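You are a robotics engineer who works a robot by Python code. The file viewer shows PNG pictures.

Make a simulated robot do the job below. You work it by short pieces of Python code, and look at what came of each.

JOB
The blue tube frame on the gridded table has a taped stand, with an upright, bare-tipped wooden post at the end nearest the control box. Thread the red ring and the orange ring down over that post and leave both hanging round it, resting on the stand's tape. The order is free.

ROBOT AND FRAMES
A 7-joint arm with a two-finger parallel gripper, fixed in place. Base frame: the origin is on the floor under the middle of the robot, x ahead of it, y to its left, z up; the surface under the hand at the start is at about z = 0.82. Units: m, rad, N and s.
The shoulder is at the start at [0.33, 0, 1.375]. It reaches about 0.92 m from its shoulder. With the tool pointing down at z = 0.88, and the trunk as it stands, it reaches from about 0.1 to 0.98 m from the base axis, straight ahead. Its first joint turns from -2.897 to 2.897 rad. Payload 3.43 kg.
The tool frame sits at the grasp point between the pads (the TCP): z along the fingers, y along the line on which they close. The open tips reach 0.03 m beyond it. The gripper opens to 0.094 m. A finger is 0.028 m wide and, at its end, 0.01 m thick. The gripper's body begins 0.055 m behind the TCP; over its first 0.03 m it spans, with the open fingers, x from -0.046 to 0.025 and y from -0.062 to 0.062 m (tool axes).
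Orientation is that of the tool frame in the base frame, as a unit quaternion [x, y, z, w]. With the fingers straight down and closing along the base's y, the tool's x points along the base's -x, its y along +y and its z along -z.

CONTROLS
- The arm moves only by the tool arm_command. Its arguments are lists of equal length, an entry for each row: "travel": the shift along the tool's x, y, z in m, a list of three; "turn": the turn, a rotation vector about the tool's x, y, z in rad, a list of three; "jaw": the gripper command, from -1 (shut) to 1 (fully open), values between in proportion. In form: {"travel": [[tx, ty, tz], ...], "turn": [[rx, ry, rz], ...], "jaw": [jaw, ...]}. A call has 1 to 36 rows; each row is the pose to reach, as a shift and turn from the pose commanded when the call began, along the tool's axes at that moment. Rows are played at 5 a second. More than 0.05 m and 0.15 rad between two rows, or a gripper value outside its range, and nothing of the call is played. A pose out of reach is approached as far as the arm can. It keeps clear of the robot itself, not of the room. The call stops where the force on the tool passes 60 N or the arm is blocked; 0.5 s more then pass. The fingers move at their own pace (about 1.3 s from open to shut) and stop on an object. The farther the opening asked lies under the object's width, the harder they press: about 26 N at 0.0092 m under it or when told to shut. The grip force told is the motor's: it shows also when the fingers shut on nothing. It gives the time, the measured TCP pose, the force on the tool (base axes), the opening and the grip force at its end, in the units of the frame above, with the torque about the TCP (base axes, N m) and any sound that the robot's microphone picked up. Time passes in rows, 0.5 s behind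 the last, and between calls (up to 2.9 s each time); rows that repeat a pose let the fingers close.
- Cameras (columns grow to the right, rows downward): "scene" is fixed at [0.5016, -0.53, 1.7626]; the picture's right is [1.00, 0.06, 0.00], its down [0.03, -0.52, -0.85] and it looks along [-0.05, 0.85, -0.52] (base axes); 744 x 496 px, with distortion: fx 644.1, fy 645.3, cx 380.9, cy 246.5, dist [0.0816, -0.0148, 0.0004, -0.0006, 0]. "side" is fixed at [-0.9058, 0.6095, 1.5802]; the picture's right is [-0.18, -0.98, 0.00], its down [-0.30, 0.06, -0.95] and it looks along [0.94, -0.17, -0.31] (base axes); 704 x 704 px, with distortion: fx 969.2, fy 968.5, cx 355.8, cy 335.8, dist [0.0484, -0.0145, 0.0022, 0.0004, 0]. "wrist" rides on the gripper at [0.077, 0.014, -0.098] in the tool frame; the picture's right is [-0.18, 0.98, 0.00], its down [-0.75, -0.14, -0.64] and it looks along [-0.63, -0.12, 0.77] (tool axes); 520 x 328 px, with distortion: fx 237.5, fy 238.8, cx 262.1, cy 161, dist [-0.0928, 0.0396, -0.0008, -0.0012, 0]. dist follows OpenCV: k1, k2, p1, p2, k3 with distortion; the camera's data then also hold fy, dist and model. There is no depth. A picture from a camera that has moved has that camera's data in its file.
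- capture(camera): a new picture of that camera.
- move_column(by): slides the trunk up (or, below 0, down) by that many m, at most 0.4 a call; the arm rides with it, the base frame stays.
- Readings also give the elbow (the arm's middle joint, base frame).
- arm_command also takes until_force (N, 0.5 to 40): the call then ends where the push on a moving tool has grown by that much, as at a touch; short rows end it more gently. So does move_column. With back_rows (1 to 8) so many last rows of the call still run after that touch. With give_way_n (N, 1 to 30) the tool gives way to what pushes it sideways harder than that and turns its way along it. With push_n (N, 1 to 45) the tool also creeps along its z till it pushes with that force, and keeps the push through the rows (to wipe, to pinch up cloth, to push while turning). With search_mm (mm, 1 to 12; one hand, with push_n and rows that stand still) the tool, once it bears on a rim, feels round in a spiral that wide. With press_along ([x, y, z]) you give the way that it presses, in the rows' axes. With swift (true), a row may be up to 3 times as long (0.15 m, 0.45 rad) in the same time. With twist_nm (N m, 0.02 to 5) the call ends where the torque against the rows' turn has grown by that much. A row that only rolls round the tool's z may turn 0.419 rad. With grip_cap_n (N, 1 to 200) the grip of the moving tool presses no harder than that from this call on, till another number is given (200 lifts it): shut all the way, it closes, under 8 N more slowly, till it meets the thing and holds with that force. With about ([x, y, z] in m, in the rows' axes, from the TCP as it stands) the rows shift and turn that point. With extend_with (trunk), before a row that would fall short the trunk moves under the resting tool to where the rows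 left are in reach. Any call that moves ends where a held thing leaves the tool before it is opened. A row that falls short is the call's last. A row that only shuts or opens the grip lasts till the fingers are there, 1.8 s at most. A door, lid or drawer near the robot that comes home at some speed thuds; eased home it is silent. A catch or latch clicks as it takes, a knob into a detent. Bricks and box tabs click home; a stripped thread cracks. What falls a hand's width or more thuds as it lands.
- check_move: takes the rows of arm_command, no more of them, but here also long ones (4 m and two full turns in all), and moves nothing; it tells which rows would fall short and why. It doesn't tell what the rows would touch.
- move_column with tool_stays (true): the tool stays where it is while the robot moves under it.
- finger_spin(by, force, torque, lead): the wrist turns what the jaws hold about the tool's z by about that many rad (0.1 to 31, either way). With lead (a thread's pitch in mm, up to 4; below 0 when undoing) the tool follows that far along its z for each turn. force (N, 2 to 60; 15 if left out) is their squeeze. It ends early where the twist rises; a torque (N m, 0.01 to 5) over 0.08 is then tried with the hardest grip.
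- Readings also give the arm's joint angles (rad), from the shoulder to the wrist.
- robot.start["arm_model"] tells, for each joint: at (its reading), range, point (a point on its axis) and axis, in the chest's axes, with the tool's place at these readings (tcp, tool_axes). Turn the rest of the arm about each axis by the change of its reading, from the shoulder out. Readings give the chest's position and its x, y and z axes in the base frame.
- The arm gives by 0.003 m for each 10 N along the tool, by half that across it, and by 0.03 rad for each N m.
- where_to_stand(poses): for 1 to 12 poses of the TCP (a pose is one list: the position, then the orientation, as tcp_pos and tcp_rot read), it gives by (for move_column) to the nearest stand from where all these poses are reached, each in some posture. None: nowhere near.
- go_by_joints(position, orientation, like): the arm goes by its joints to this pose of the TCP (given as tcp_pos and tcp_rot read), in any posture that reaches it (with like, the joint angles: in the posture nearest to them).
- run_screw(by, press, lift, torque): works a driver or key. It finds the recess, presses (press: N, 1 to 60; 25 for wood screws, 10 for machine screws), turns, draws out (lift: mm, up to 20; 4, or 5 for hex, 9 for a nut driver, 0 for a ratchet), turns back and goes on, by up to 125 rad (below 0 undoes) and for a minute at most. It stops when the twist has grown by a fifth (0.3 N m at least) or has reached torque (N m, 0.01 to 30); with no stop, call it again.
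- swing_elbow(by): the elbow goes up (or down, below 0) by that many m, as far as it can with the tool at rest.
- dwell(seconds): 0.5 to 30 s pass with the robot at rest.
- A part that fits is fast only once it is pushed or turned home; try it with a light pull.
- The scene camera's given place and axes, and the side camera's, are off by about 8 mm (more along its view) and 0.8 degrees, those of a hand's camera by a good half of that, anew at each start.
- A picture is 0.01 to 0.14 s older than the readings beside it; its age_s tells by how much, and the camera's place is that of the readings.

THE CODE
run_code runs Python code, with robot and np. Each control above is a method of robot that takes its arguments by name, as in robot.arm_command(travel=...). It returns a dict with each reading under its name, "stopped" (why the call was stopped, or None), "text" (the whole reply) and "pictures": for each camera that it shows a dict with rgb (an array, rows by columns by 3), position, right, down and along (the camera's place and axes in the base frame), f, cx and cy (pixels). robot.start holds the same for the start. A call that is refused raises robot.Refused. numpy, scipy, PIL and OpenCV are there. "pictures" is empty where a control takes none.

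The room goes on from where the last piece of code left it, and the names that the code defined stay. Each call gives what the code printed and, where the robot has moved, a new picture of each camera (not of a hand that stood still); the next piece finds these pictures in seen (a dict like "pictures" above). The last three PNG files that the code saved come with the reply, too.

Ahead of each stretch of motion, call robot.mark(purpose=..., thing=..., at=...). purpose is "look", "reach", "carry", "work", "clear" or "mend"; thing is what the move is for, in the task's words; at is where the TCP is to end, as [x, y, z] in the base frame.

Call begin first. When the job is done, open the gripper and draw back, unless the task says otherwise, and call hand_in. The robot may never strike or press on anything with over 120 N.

Request:
begin()

```text
The code runs in /workdir/runs/start0.
clock: 0.0
tcp_pos: [0.2818, 0.3813, 1.4384]
tcp_rot: [0.0, 1.0, -0.001, 0.0]
force: [0.3, -0.6, 0.6]
moment: [-0.04, -0.01, 0.03]
gripper_width: 0.094
grip_force: 0.1
joint angles: [-2.606, 1.84, 1.061, 1.721, -1.946, -2.011, 0.73]
elbow: [0.0428, 0.2091, 1.4908]
trunk travel left (down, up): [-0.57, 0.04]
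chest position: [0.329, 0.0003, 1.3747]
chest axes: [[1.0, 0.0004, 0.0], [-0.0004, 1.0, -0.0001], [0.0, 0.0001, 1.0]]
at 0 s; pictures: scene, wrist, side
```

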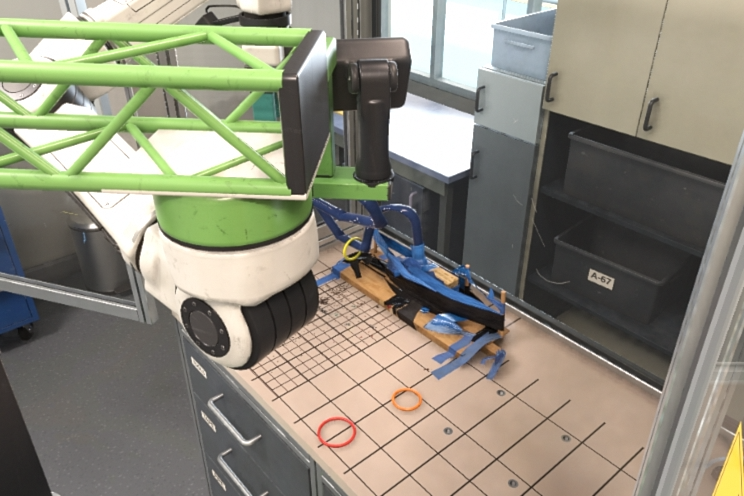

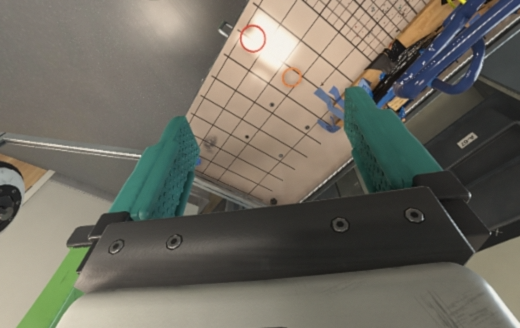

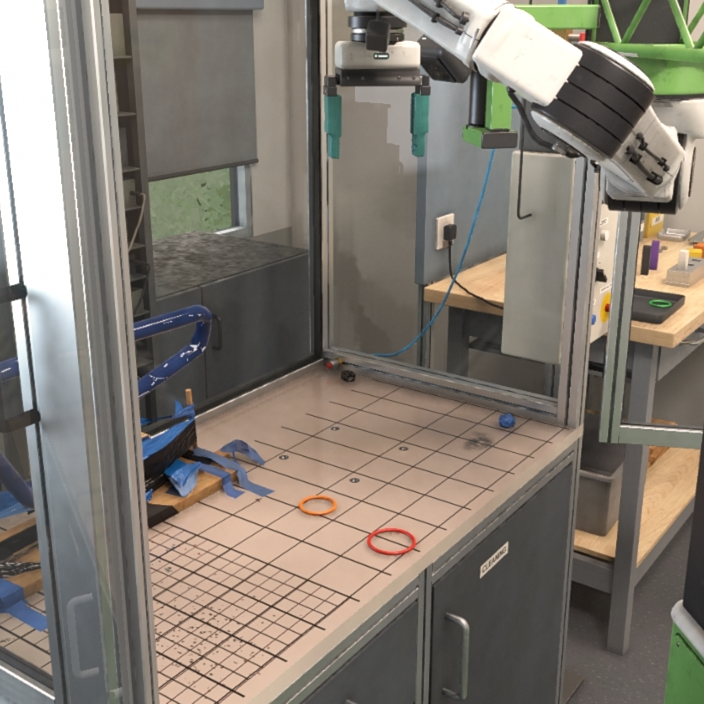

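```python
import cv2, json
from PIL import Image
st=robot.start
print({k:(v if k not in('pictures',) else list(v)) for k,v in st.items() if k!='text'})
P0=st['pictures']
for c,p in P0.items():
    print(c,{k:v for k,v in p.items() if k!='rgb'})
def crop(p,box,s,name):
    im=Image.fromarray(p['rgb']).crop(box)
    im=im.resize((int(im.width*s),int(im.height*s)),Image.BICUBIC); im.save(name)
crop(P0['scene'],(290,170,560,470),4,'a.png')
crop(P0['side'],(110,280,450,580),3.5,'b.png')
crop(P0['wrist'],(200,0,520,200),4,'c.png')
```

```text
{'stopped': None, 'clock': 0.0, 'tcp_pos': [0.2818, 0.3813, 1.4384], 'tcp_rot': [0.0, 1.0, -0.001, 0.0], 'force': [0.3, -0.6, 0.6], 'moment': [-0.04, -0.01, 0.03], 'gripper_width': 0.094, 'grip_force': 0.1, 'joint angles': [-2.606, 1.84, 1.061, 1.721, -1.946, -2.011, 0.73], 'elbow': [0.0428, 0.2091, 1.4908], 'trunk travel left (down, up)': [-0.57, 0.04], 'chest position': [0.329, 0.0003, 1.3747], 'chest axes': [[1.0, 0.0004, 0.0], [-0.0004, 1.0, -0.0001], [0.0, 0.0001, 1.0]], 'pictures': ['scene', 'wrist', 'side'], 'arm_model': {'at': [-2.60525, 1.83923, 1.06064, 1.72055, -1.94622, -2.0101, 0.7292], 'range': [[-2.86234, 2.86234], [-1.15192, 2.16421], [-2.56563, 2.56563], [0.03491, 2.56563], [-2.86234, 2.86234], [-2.00713, 2.00713], [-3.00197, 3.00197]], 'point': [[0.0, -0.0002, 0.1002], [0.0, -0.0002, 0.0002], [-0.0923, 0.0547, 0.0297], [-0.2866, 0.2083, 0.1163], [-0.2432, 0.2938, 0.1736], [-0.0492, 0.3805, 0.2689], [-0.0492, 0.3806, 0.1989]], 'axis': [[0.0, 0.0001, -1.0], [0.5111, 0.8595, 0.0001], [-0.8288, 0.4927, 0.2652], [0.0507, 0.5381, -0.8413], [0.6747, 0.6027, 0.4261], [0.6665, -0.7455, -0.0008], [0.0002, 0.0012, -1.0]], 'slides': [False, False, False, False, False, False, False], 'tcp': [-0.0491, 0.3807, 0.0639], 'tool_axes': [[-1.0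, -0.0003, -0.0002], [-0.0003, 1.0, 0.0012], [0.0002, 0.0012, -1.0]]}}
scene {'position': array([ 0.5016, -0.53  ,  1.7626]), 'right': array([0.9981, 0.0614, 0.    ]), 'down': array([ 0.0321, -0.5216, -0.8526]), 'along': array([-0.0523,  0.851 , -0.5226]), 'f': 644.1, 'cx': 380.9, 'cy': 246.5, 'fy': 645.3, 'dist': array([ 0.0816, -0.0148,  0.0004, -0.0006,  0.    ]), 'model': 'radial', 'age_s': 0.077}
wrist {'position': array([0.2043, 0.3952, 1.5368]), 'right': array([0.1836, 0.983 , 0.0019]), 'down': array([ 0.7537, -0.142 ,  0.6417]), 'along': array([ 0.631 , -0.1164, -0.7669]), 'f': 237.5, 'cx': 262.1, 'cy': 161.0, 'fy': 238.8, 'dist': array([-0.0928,  0.0396, -0.0008, -0.0012,  0.    ]), 'model': 'radial', 'age_s': 0.083}
side {'position': array([-0.9058,  0.6095,  1.5802]), 'right': array([-0.18  , -0.9837,  0.    ]), 'down': array([-0.3036,  0.0556, -0.9512]), 'along': array([ 0.9356, -0.1712, -0.3086]), 'f': 969.2, 'cx': 355.8, 'cy': 335.8, 'fy': 968.5, 'dist': array([ 0.0484, -0.0145,  0.0022,  0.0004,  0.    ]), 'model': 'radial', 'age_s': 0.066}
at 0 s; pictures: a.png, b.png, c.png
```

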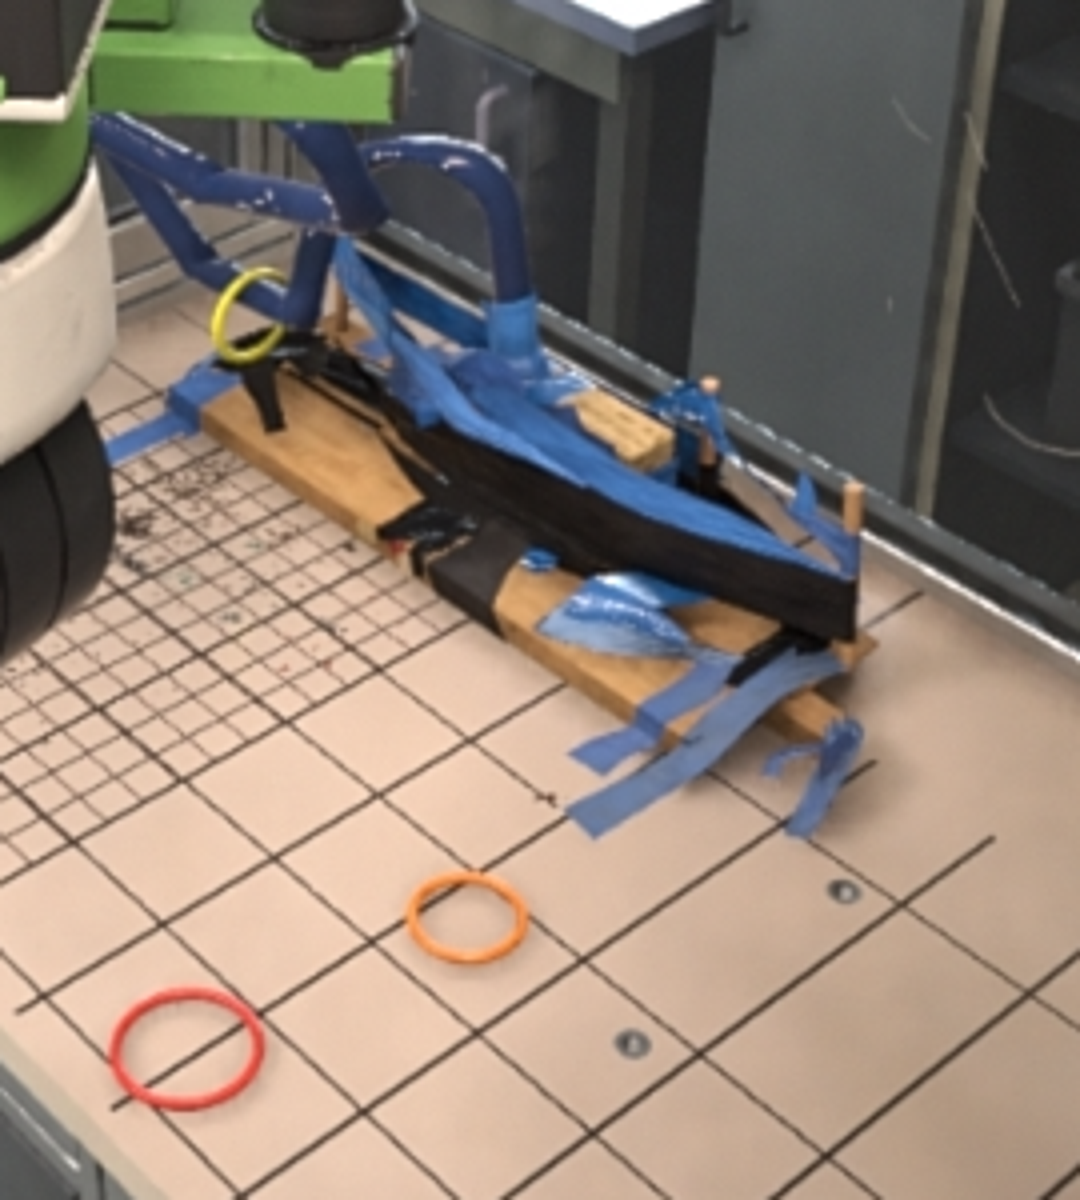

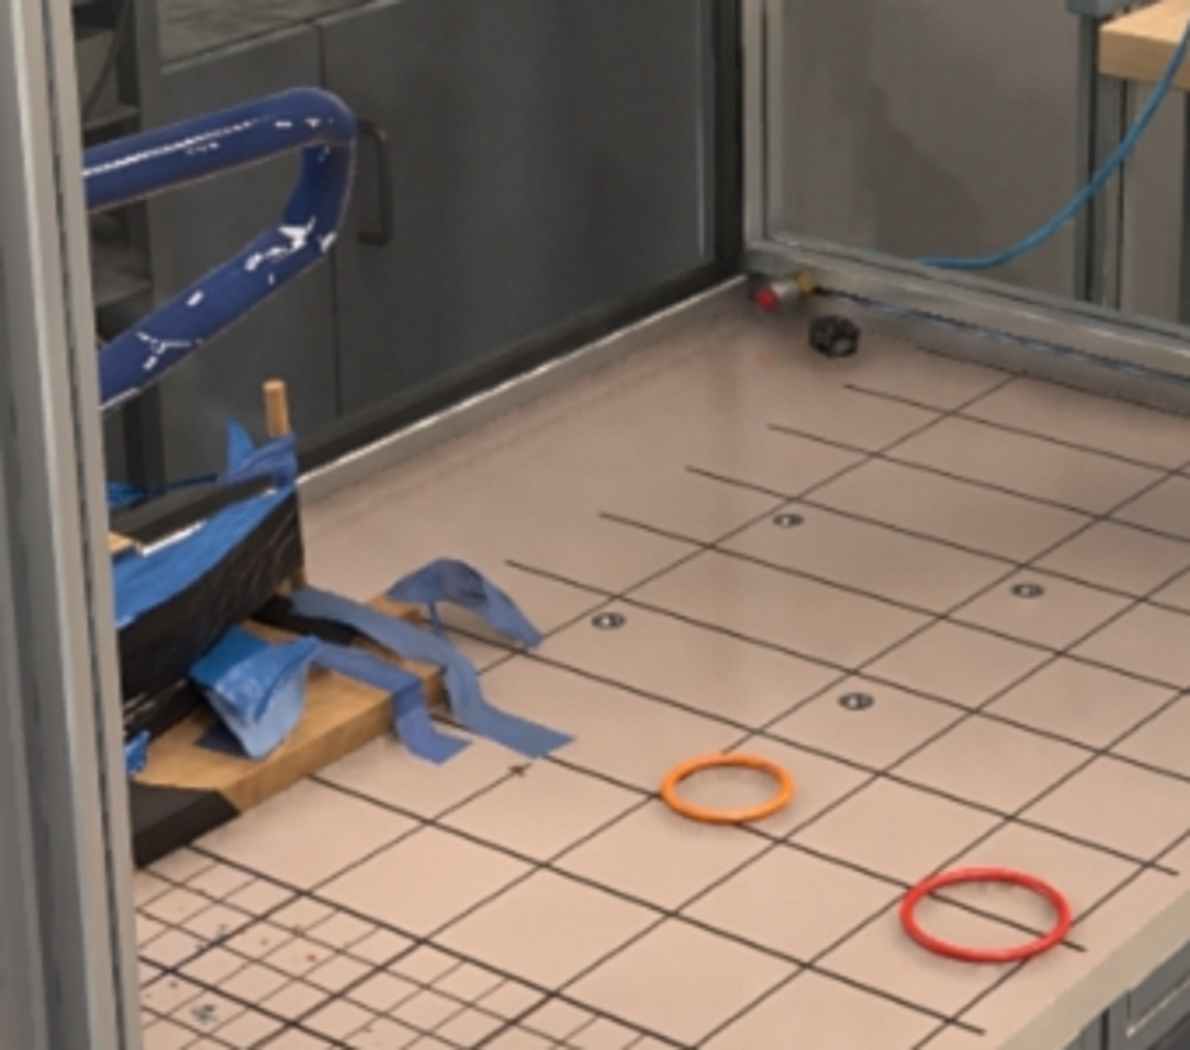

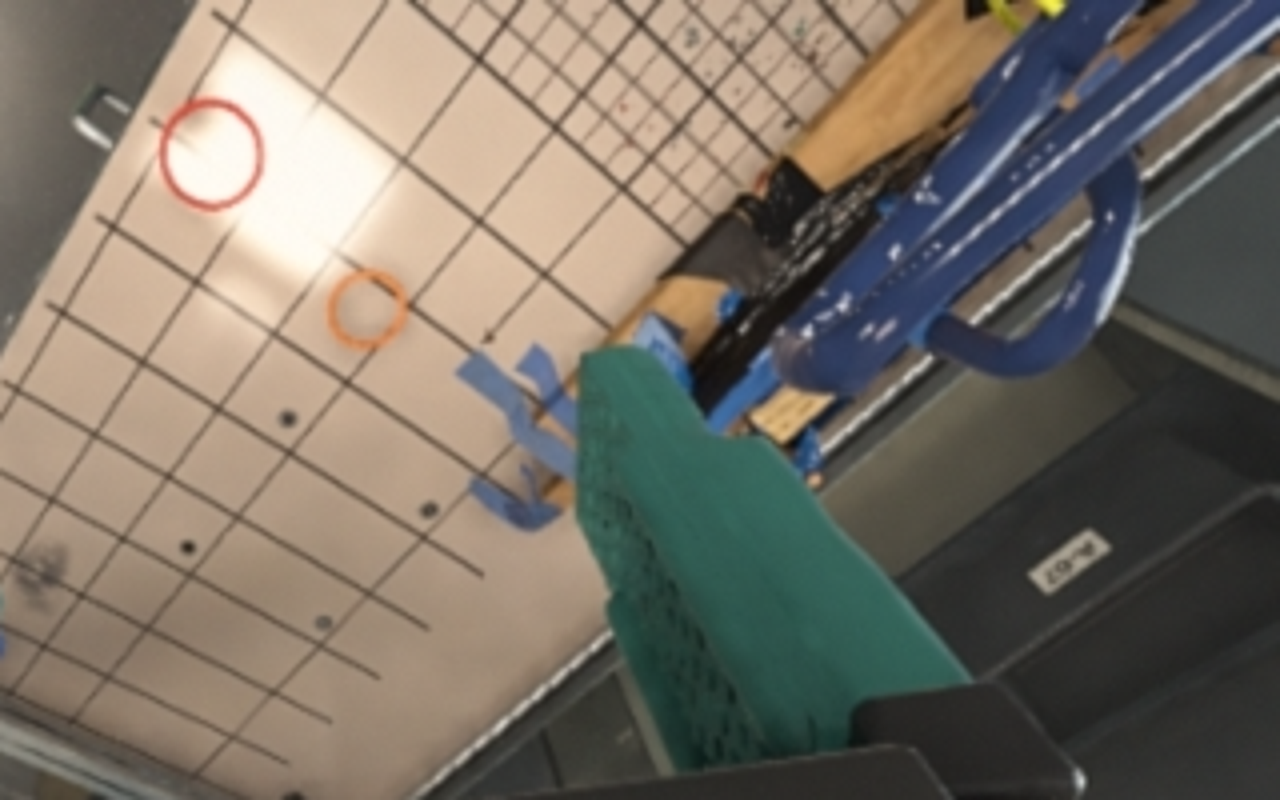

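```python
from scipy.spatial.transform import Rotation as R
from scipy.optimize import least_squares
def KD(p): return np.array([[p['f'],0,p['cx']],[0,p['fy'],p['cy']],[0,0,1]]),np.array(p['dist'],float)
def Rm(p):
    M=np.array([p['right'],p['down'],p['along']],float).T
    u,s,vt=np.linalg.svd(M); return u@vt
def ray(p,uv):
    K,D=KD(p)
    n=cv2.undistortPointsIter(np.array([[uv]],float),K,D,None,None,(3,50,1e-9))[0,0]
    d=Rm(p)@np.array([n[0],n[1],1]); return np.array(p['position'],float),d/np.linalg.norm(d)
def proj(p,X):
    K,D=KD(p); X=np.atleast_2d(X).astype(float)
    Xc=(X-np.array(p['position']))@Rm(p)
    return cv2.projectPoints(Xc,np.zeros(3),np.zeros(3),K,D)[0][:,0]
def tri(obs):
    A=np.zeros((3,3));b=np.zeros(3)
    rs=[ray(p,uv) for p,uv in obs]
    for o,d in rs:
        M=np.eye(3)-np.outer(d,d);A+=M;b+=M@o
    X=np.linalg.solve(A,b)
    return X,[round(float(np.linalg.norm(np.cross(X-o,d))),4) for o,d in rs]
def onz(p,uv,z):
    o,d=ray(p,uv); return o+d*(z-o[2])/d[2]
np.set_printoptions(precision=4,suppress=True)
S=lambda x,y:(290+(x+.5)/4-.5,170+(y+.5)/4-.5)
D_=lambda x,y:(110+(x+.5)/3.5-.5,280+(y+.5)/3.5-.5)
W=lambda x,y:(200+(x+.5)/4-.5,(y+.5)/4-.5)
pts={'red':(S(187,1048),D_(986,915),W(212,154)),
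'orange':(S(467,917),D_(727,789),W(368,309)),
'b1':(S(843,890),D_(608,621),W(429,510)),
'b2':(S(632,1044),D_(856,701),W(288,418)),
'b3':((566,438),D_(788,520),W(323,622)),
'b4':((513,483),D_(1027,591),W(188,547)),
'x':(S(545,798),D_(518,770),W(488,336)),
'tip':(S(854,487),D_(274,384),None),
'tip2':(S(710,383),None,W(815,480)),
'l1':(S(993,838),D_(507,562),W(483,576)),
'l2':(S(113,1108),D_(1084,949),W(150,120)),
'l3':(S(17,1012),D_(984,1031),W(212,12)),
}
cams=[P0['scene'],P0['side'],P0['wrist']]
for k,v in pts.items():
    print(k,*tri([(c,u) for c,u in zip(cams,v) if u is not None]), [onz(c,u,0.82)[:2] for c,u in zip(cams,v) if u is not None])
crop(P0['scene'],(450,255,530,345),12,'a.png')
crop(P0['side'],(140,375,230,475),11,'b.png')
```

```text
red [0.3588 0.3311 0.8272] [0.0081, 0.0106, 0.0143] [array([0.3641, 0.3299]), array([0.3848, 0.3179]), array([0.3518, 0.3423])]
orange [0.4887 0.4245 0.8277] [0.0089, 0.011, 0.0153] [array([0.4945, 0.4229]), array([0.5201, 0.4131]), array([0.4819, 0.437 ])]
b1 [0.6791 0.4582 0.8259] [0.0088, 0.012, 0.016] [array([0.685 , 0.4545]), array([0.7144, 0.448 ]), array([0.6708, 0.4706])]
b2 [0.5695 0.3495 0.8248] [0.0083, 0.0121, 0.0158] [array([0.575 , 0.3454]), array([0.5995, 0.3369]), array([0.561 , 0.3619])]
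b3 [0.7894 0.3477 0.8245] [0.0081, 0.0139, 0.0176] [array([0.7949, 0.3435]), array([0.8279, 0.3342]), array([0.7782, 0.3611])]
b4 [0.6797 0.2391 0.8237] [0.0069, 0.0133, 0.0165] [array([0.6846, 0.2357]), array([0.7113, 0.2238]), array([0.6699, 0.2525])]
x [0.5274 0.5161 0.8263] [0.0094, 0.0101, 0.0146] [array([0.5336, 0.5124]), array([0.5571, 0.5083]), array([0.5196, 0.5276])]
tip [0.6942 0.6099 0.9669] [0.0057, 0.0057] [array([0.7264, 0.8092]), array([1.0944, 0.6136])]
tip2 [0.6251 0.7499 0.931 ] [0.0015, 0.0015] [array([0.6429, 0.923 ]), array([0.7003, 0.8136])]
l1 [0.7607 0.503  0.8256] [0.0093, 0.0126, 0.0166] [array([0.7664, 0.498 ]), array([0.7992, 0.4938]), array([0.7517, 0.5158])]
l2 [0.3293 0.2947 0.8248] [0.0072, 0.0099, 0.0131] [array([0.3344, 0.2925]), array([0.3494, 0.2825]), array([0.3225, 0.3051])]
l3 [0.2745 0.3499 0.8255] [0.0077, 0.0093, 0.0129] [array([0.2797, 0.3476]), array([0.2937, 0.3388]), array([0.2675, 0.3602])]
at 0 s; pictures: a.png, b.png
```

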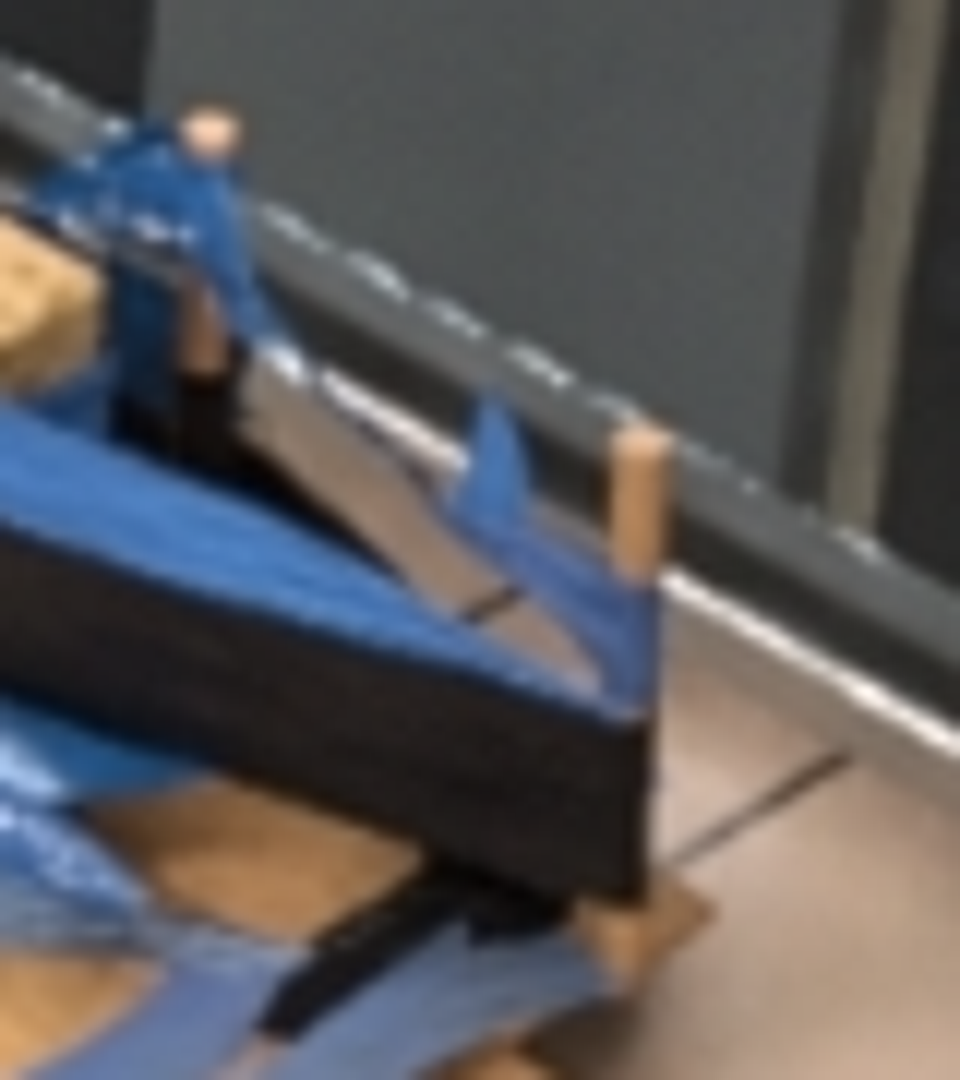

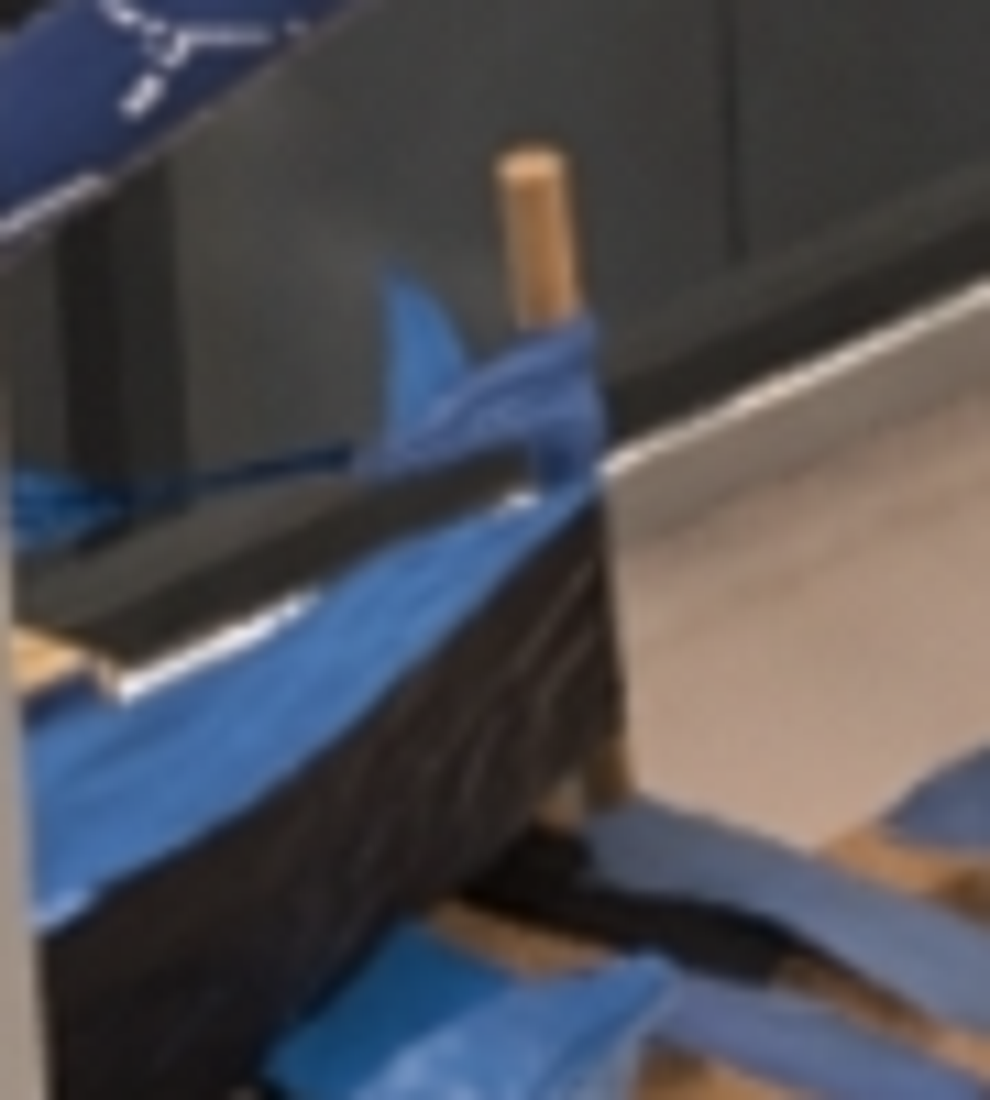

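```python
def tool(r): return np.array(r['tcp_pos'],float),R.from_quat(r['tcp_rot'])
def corr(p,c):
    # c: 3 shift, 3 rot, in camera axes
    q=dict(p); M=Rm(p); q['position']=np.array(p['position'])+M@c[:3]
    M2=M@R.from_rotvec(c[3:6]).as_matrix(); q['right'],q['down'],q['along']=M2.T
    return q
views={'scene':('scene',P0['scene']),'side':('side',P0['side']),'w0':('wrist',P0['wrist'])}
obs={}
for k,v in pts.items():
    obs[k]={n:u for n,u in zip(['scene','side','w0'],v) if u is not None}
obs['tip']={'scene':(450+642.5/12-.5,255+440.5/12-.5),'side':(140+532.5/11-.5,375+165.5/11-.5)}
obs['flap']={'scene':(450+490.5/12-.5,255+395.5/12-.5),'side':(140+390.5/11-.5,375+265.5/11-.5)}
obs['tapetop']={'scene':(450+636.5/12-.5,255+575.5/12-.5),'side':(140+552.5/11-.5,375+322.5/11-.5)}
flat={'b1':0,'b2':0,'b3':0,'b4':0,'x':0,'l1':0,'l2':0,'l3':0,'red':0.003,'orange':0.003}
def BA(zprior=(0.82,0.005),verbose=True):
    names=[k for k in obs if len(obs[k])>=2]
    X0=np.array([tri([(views[n][1],u) for n,u in obs[k].items()])[0] for k in names])
    ci={'scene':0,'side':1,'wrist':2}
    def res(x):
        C=x[:18].reshape(3,6); zt=x[18]; X=x[19:].reshape(-1,3); r=[]
        cv={n:corr(p,C[ci[c]]) for n,(c,p) in views.items()}
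        for k,Xk in zip(names,X):
            for n,u in obs[k].items(): r+=list((proj(cv[n],Xk)[0]-u)/0.5)
            if k in flat: r.append((Xk[2]-zt-flat[k])/0.0007)
        for i,s in enumerate([1,1,.55]):
            r+=list(C[i]/(s*np.array([.005,.005,.008,.009,.009,.009])))
        r.append((zt-zprior[0])/zprior[1])
        return np.array(r)
    s=least_squares(res,np.r_[np.zeros(18),0.82,X0.ravel()],x_scale=0.01,loss='soft_l1',f_scale=2)
    C=s.x[:18].reshape(3,6); X=dict(zip(names,s.x[19:].reshape(-1,3)))
    cov=np.linalg.inv(s.jac.T@s.jac); sd=np.sqrt(np.diag(cov))
    CC={c:C[i] for c,i in ci.items()}
    if verbose:
        print('cost',s.cost,'zt',s.x[18],sd[18]);print(C)
        for i,k in enumerate(names):
            print(k,X[k],sd[19+3*i:22+3*i],{n:np.round(proj(corr(views[n][1],CC[views[n][0]]),X[k])[0]-u,1).tolist() for n,u in obs[k].items()})
    return CC,X,s.x[18]
CC,X,zt=BA()
sc,sd_,w0=[corr(P0[c],CC[c]) for c in('scene','side','wrist')]
for n,c,uvs in [('red',sc,[S(110,1052),S(265,1044),S(120,1052),S(255,1044)]),('orange',sc,[S(405,917),S(529,917),S(416,917),S(518,917)]),('red',sd_,[D_(901,915),D_(1071,915),D_(913,915),D_(1059,915)]),('orange',sd_,[D_(660,790),D_(795,788),D_(673,790),D_(782,788)])]:
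    q=[onz(c,u,zt+.003) for u in uvs]; print(n,np.linalg.norm(q[0]-q[1]),np.linalg.norm(q[2]-q[3]))
for n,c,u in [('front right corner',sd_,(578,432)),('rear right',sd_,(322,362)),('rear edge',sc,(660,395)),('rear edge',sc,(560,335)),('front edge',sc,(313,458)),('front edge',sc,(230,370)),('left edge',sc,(325,247))]:
    q=onz(c,u,zt); print(n,q,(q[0]+q[1])/2**.5,(q[0]-q[1])/2**.5)
print('frame nose',tri([(sd_,D_(325,115)),(w0,W(810,360))]))
```

```text
cost 5.2870774486615435 zt 0.8186840302771125 0.003807459488358233
[[-0.0021 -0.      0.0023  0.0054 -0.0055 -0.0051]
 [-0.0034  0.0032  0.0014 -0.008  -0.0077 -0.0045]
 [-0.0011  0.0016 -0.0016 -0.0056 -0.0015 -0.0022]]
red [0.3561 0.3379 0.8215] [0.0045 0.0039 0.0038] {'scene': [-0.1, -0.2], 'side': [-0.1, -0.0], 'w0': [-0.2, 0.2]}
orange [0.4861 0.4326 0.8215] [0.005  0.0042 0.0038] {'scene': [-0.1, -0.1], 'side': [-0.1, -0.1], 'w0': [-0.4, 0.0]}
b1 [0.6777 0.4682 0.8188] [0.0057 0.0046 0.0039] {'scene': [0.0, 0.2], 'side': [-0.1, 0.0], 'w0': [0.1, -0.1]}
b2 [0.5678 0.3579 0.8187] [0.0051 0.0042 0.0038] {'scene': [0.0, -0.1], 'side': [0.0, 0.1], 'w0': [-0.1, 0.1]}
b3 [0.7888 0.3577 0.8186] [0.0061 0.0047 0.0039] {'scene': [-0.1, -0.0], 'side': [0.0, -0.1], 'w0': [0.1, 0.3]}
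b4 [0.6786 0.2479 0.8184] [0.0054 0.0044 0.0039] {'scene': [-0.1, -0.0], 'side': [0.0, -0.2], 'w0': [0.0, 0.1]}
x [0.5252 0.5256 0.8188] [0.0052 0.0044 0.0039] {'scene': [0.1, 0.1], 'side': [0.0, 0.1], 'w0': [0.2, -0.0]}
tip [0.685  0.6299 0.9572] [0.0058 0.0048 0.0036] {'scene': [-0.0, 0.1], 'side': [-0.0, -0.1]}
tip2 [0.6134 0.7352 0.9524] [0.0058 0.0055 0.0044] {'scene': [0.0, -0.0], 'w0': [-0.0, -0.0]}
l1 [0.7595 0.5137 0.8187] [0.0062 0.0048 0.0039] {'scene': [0.0, -0.0], 'side': [0.0, -0.0], 'w0': [0.0, -0.1]}
l2 [0.3266 0.3016 0.8188] [0.0045 0.0038 0.0038] {'scene': [0.1, 0.2], 'side': [0.0, -0.0], 'w0': [0.2, -0.2]}
l3 [0.2714 0.3565 0.819 ] [0.0044 0.0038 0.0038] {'scene': [0.1, 0.2], 'side': [-0.1, 0.1], 'w0': [0.0, -0.1]}
flap [0.6604 0.6518 0.9512] [0.0058 0.0048 0.0036] {'scene': [0.1, -0.2], 'side': [0.1, 0.1]}
tapetop [0.6866 0.6279 0.9294] [0.0058 0.0048 0.0037] {'scene': [0.1, -0.1], 'side': [0.1, 0.1]}
red 0.07348377654971767 0.06400771036035367
orange 0.06261345311041532 0.05150515060496078
red 0.0730202565034318 0.06271176496039618
orange 0.06218391522979467 0.05020739903226545
front right corner [ 0.695  -0.096   0.8187] 0.4235755349438925 0.5592934962893625
rear right [1.161  0.3304 0.8187] 1.054632864819792 0.5873253997373863
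rear edge [0.9972 0.4879 0.8187] 1.0500851383450092 0.36013024166053575
rear edge [0.8302 0.6645 0.8187] 1.0569401460272725 0.11718542934559223
front edge [0.3216 0.2757 0.8187] 0.42232324453861414 0.032464527005842375
front edge [0.1077 0.4956 0.8187] 0.42661304969434205 -0.2743227943093212
left edge [0.2369 1.0111 0.8187] 0.8824610387348795 -0.5474652346417048
frame nose (array([0.3992, 0.5968, 1.1784]), [0.0051, 0.0051])
at 0 s; pictures: none, as the robot has not moved
```

```python
from scipy.spatial.transform import Slerp
from scipy.interpolate import CubicSpline
Rdown=R.from_quat([0,1,0,0])
def ori(yaw,tilt=0,tdir=(0,-1)):
    d=np.array([tdir[0],tdir[1],0.]);d/=np.linalg.norm(d)
    return R.from_rotvec(np.cross([0,0,1],d)*np.radians(tilt))*R.from_euler('z',yaw,degrees=True)*Rdown
jw=lambda w: float(np.clip(w/0.094*2-1,-1,1))
def bez(P,s):
    P=[np.array(p,float) for p in P]
    while len(P)>1: P=[a*(1-s)+b*s for a,b in zip(P[:-1],P[1:])]
    return P[0]
def rows(cur,ctrl,R1,n,j0,j1,rwin=(0,1),jwin=(0,1)):
    p0,R0=cur; T=[];U=[];J=[]
    ss=np.linspace(0,1,400); path=np.array([bez([p0]+list(ctrl),s) for s in ss])
    L=np.r_[0,np.cumsum(np.linalg.norm(np.diff(path,axis=0),axis=1))]+ss*1e-9
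    rv=(R0.inv()*R1).as_rotvec()
    for i in range(1,n+1):
        t=i/n; e=t*t*(3-2*t)
        p=np.array([np.interp(e*L[-1],L,path[:,k]) for k in range(3)])
        a=np.clip((t-rwin[0])/(rwin[1]-rwin[0]),0,1); a=a*a*(3-2*a)
        b=np.clip((t-jwin[0])/(jwin[1]-jwin[0]),0,1)
        T.append(R0.inv().apply(p-p0).tolist());U.append((rv*a).tolist());J.append(float(j0+(j1-j0)*b))
    dt=np.linalg.norm(np.diff(np.r_[[[0,0,0]],T],axis=0),axis=1).max(); du=np.linalg.norm(np.diff(np.r_[[[0,0,0]],U],axis=0),axis=1).max()
    print('max step',round(dt,4),round(du,4))
    return dict(travel=T,turn=U,jaw=J)
def show(r): print({k:r[k] for k in ('stopped','clock','tcp_pos','tcp_rot','force','gripper_width','grip_force','joint angles','elbow','chest position') if k in r})
YAW=35
Rp=ori(YAW); ty=Rp.apply([0,1,0])
g_or=X['orange']-ty*0.0265; g_or[2]=zt+0.03
g_red=X['red']-ty*0.0325; g_red[2]=zt+0.03
print(g_or,g_red)
t_=np.array([-0.75,0.66,0])
for tilt in (15,20,25,30):
    Rq=ori(YAW,tilt,(0,-1))
    c=X['tip']-t_*0.02; poses=[]
    for z in (0.925,1.0):
        c[2]=z; tcp=c-Rq.apply([0,0.0325,0.027]); poses.append(list(tcp)+list(Rq.as_quat()))
        print(tilt,tcp,np.linalg.norm(tcp-Rq.apply([0,0,.205])-[0.329,0,1.375]))
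    print(robot.where_to_stand(poses=poses+[list(g_or)+list(Rp.as_quat()),list(g_red)+list(Rp.as_quat())])['text'])
cur=tool(st)
hov=g_or+[0,0,0.06]
mv=rows(cur,[g_or+[0,0,0.25],hov],Rp,20,1,jw(0.04))
print(robot.check_move(**mv)['text'])
```

```text
[0.5013 0.4109 0.8487] [0.3748 0.3113 0.8487]
15 [0.7187 0.584  0.9442] 0.6984899698146306
15 [0.7187 0.584  1.0192] 0.6771956124014369
by: -0.2
20 [0.7187 0.5824 0.9413] 0.687323802068464
20 [0.7187 0.5824 1.0163] 0.664736414233252
by: -0.2
25 [0.7187 0.5811 0.9382] 0.6777538560273502
25 [0.7187 0.5811 1.0132] 0.6537026318289961
by: -0.2
30 [0.7187 0.5801 0.9351] 0.6699227583353432
30 [0.7187 0.5801 1.0101] 0.6442534463077235
by: -0.2
max step 0.0434 0.0457
every row is in reach
at 0 s; pictures: scene, wrist, side
```

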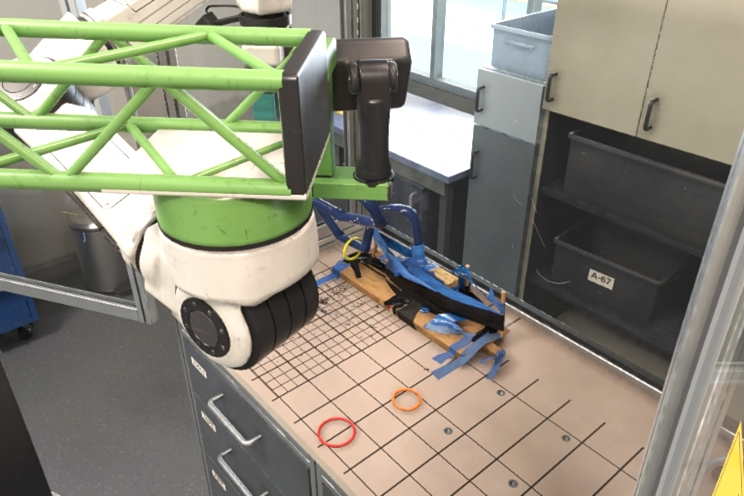

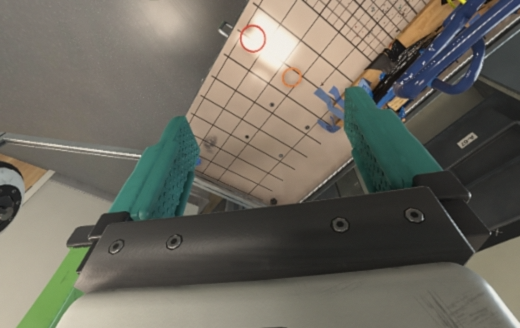

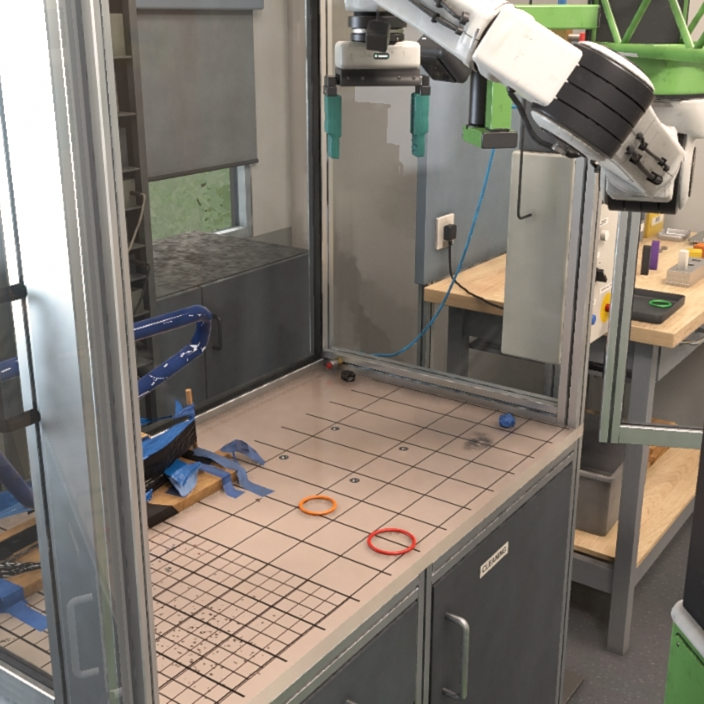

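```python
def chk(cur,seq):
    p0,R0=cur
    return robot.check_move(travel=[R0.inv().apply(np.array(p)-p0).tolist() for p,_ in seq],turn=[(R0.inv()*r).as_rotvec().tolist() for _,r in seq],jaw=[0]*len(seq))['text']
for yaw in (35,15):
  for tilt,td in ((15,(0,-1)),(25,(0,-1)),(30,(-0.2,-1))):
    Rq=ori(yaw,tilt,td); c=X['tip']-t_*0.02; c[2]=0.925; tcp=c-Rq.apply([0,0.0325,0.027])
    print(yaw,tilt,chk(cur,[(hov,ori(yaw)),(g_or,ori(yaw)),(g_or+[0,0,.12],ori(yaw)),(tcp+[0,0,.07],Rq),(tcp,Rq),(tcp+[0,0,.07],Rq),(g_red+[0,0,.06],ori(yaw)),(g_red,ori(yaw))]))
am=st['arm_model']
def fk(q,chest=(0.329,0,1.375)):
    P=[np.array(p) for p in am['point']]+[np.array(am['tcp'])];A=[np.array(a)/np.linalg.norm(a) for a in am['axis']]
    for i in range(7):
        r=R.from_rotvec(A[i]*(q[i]-am['at'][i]))
        for k in range(i+1,8):
            P[k]=P[i]+r.apply(P[k]-P[i])
            if k<7: A[k]=r.apply(A[k])
    return np.array(P)+chest
for q4 in (0.035,0.2,0.4,0.6,0.8):
    q=list(am['at']);q[3]=q4;P=fk(q);print(q4,np.linalg.norm(P[5]-P[1]))
```

```text
35 15 every row is in reach
35 25 every row is in reach
35 30 every row is in reach
15 15 every row is in reach
15 25 every row is in reach
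15 30 every row is in reach
0.035 0.7031013177340628
0.2 0.700642174574701
0.4 0.6913076412448206
0.6 0.6751021859498865
0.8 0.6521904322471338
at 0 s; pictures: scene, wrist, side
```

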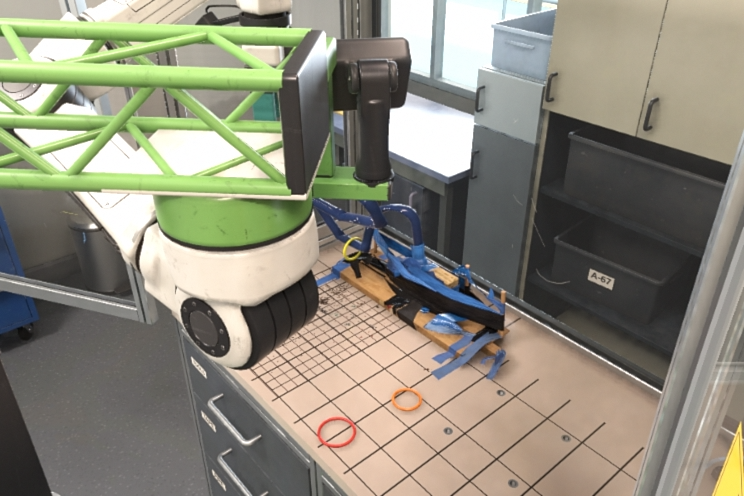

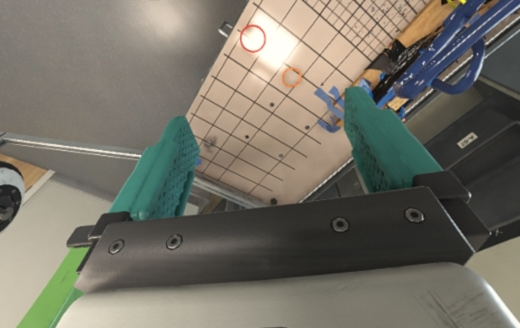

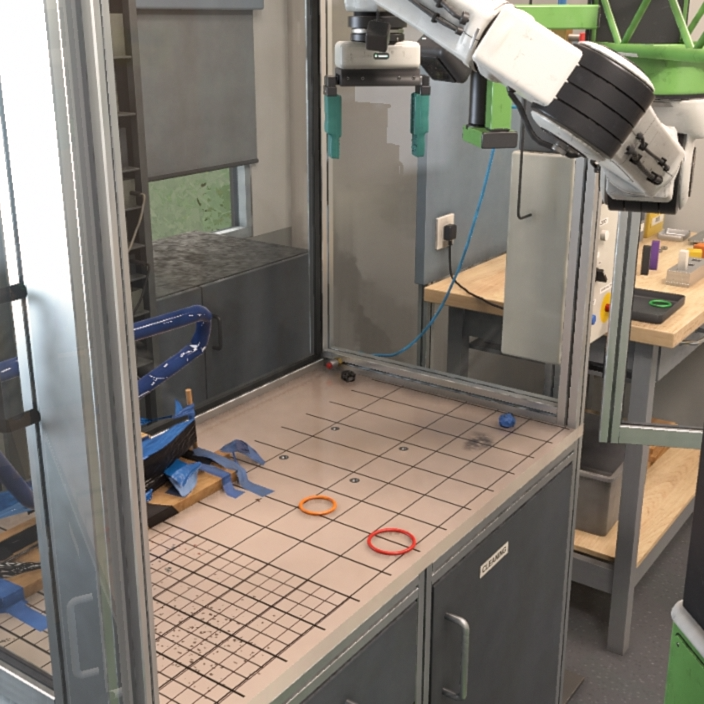

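```python
robot.mark(purpose="reach",thing="orange ring",at=g_or.tolist())
r=robot.arm_command(**mv); show(r)
r1=r; P1=r['pictures']; print(list(P1))
```

```text
{'stopped': None, 'clock': 4.5, 'tcp_pos': [0.5002, 0.4118, 0.9082], 'tcp_rot': [-0.301, 0.954, 0.001, 0.002], 'force': [0.3, 0.0, 0.7], 'gripper_width': 0.0401, 'grip_force': 0.2, 'joint angles': [-2.051, 1.199, 1.894, 1.531, -1.192, -1.253, -0.211], 'elbow': [0.2049, 0.322, 1.2283], 'chest position': [0.3291, 0.0002, 1.3743]}
[]
at 4 s; pictures: scene, wrist, side
```

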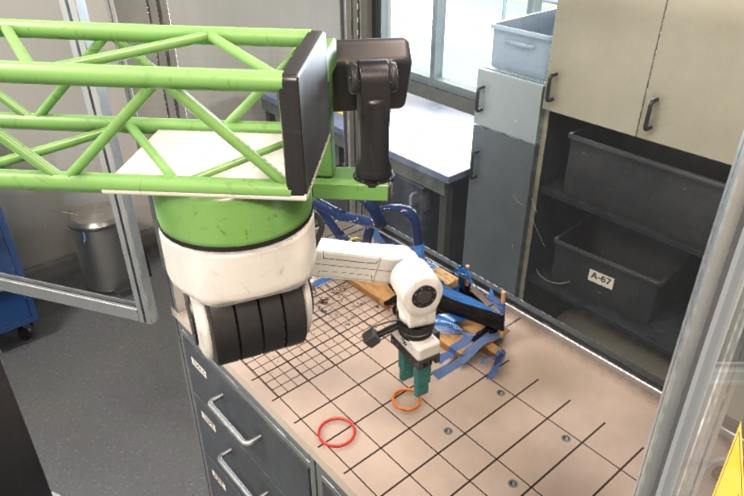

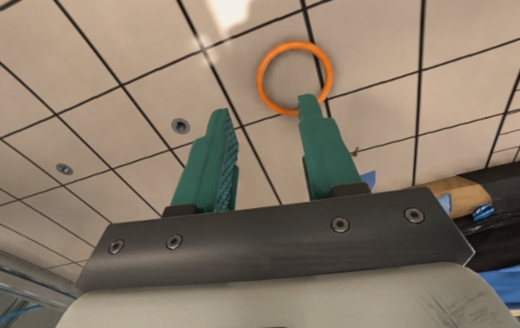

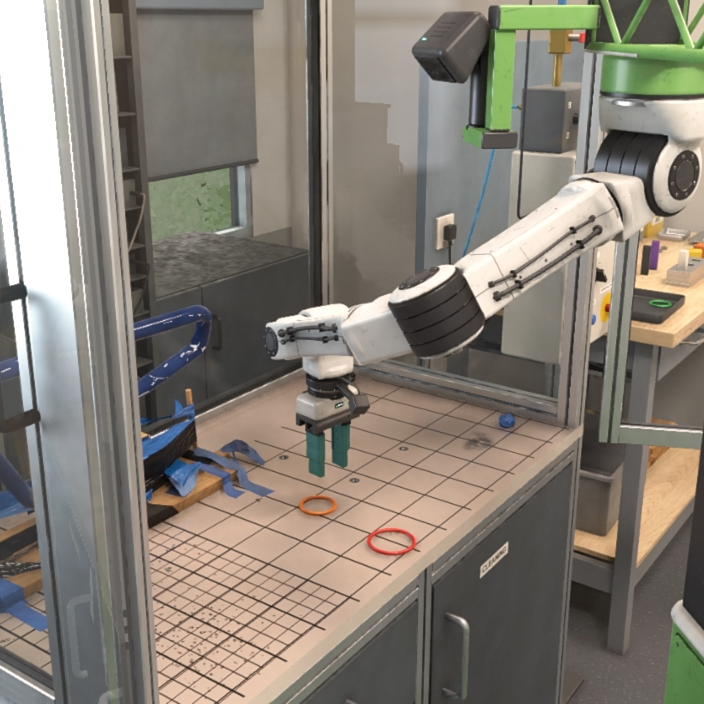

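```python
P1=dict(seen)
def over(p,cam,Xs,box,s,name,lines=()):
    c=corr(p,CC[cam]); im=np.array(Image.fromarray(p['rgb']).crop(box).resize((int((box[2]-box[0])*s),int((box[3]-box[1])*s)),Image.BICUBIC))
    f=lambda Q:((proj(c,Q)-box[:2]+.5)*s-.5)
    for Q in Xs:
        u=f(Q)[0]
        if np.abs(u).max()<5000: cv2.drawMarker(im,(int(round(u[0])),int(round(u[1]))),(0,255,0),cv2.MARKER_CROSS,9,1)
    for L in lines: cv2.polylines(im,[np.round(f(L)).astype(np.int32)],False,(255,0,255),1)
    Image.fromarray(im).save(name)
p,Rr=tool(r1)
tips=[p+Rr.apply(np.array([[.014,s*.02,.03],[.014,s*.03,.03],[-.014,s*.03,.03],[-.014,s*.02,.03],[.014,s*.02,.03]])) for s in(1,-1)]
over(P1['wrist'],'wrist',[X[k] for k in('orange','b2','b4','x')],(40,20,400,200),4,'a.png',tips)
over(P1['side'],'side',[],(280,400,380,530),8,'b.png',tips)
over(P1['scene'],'scene',[],(370,330,460,420),10,'c.png',tips)
```

```text
at 4 s; pictures: a.png, b.png, c.png
```

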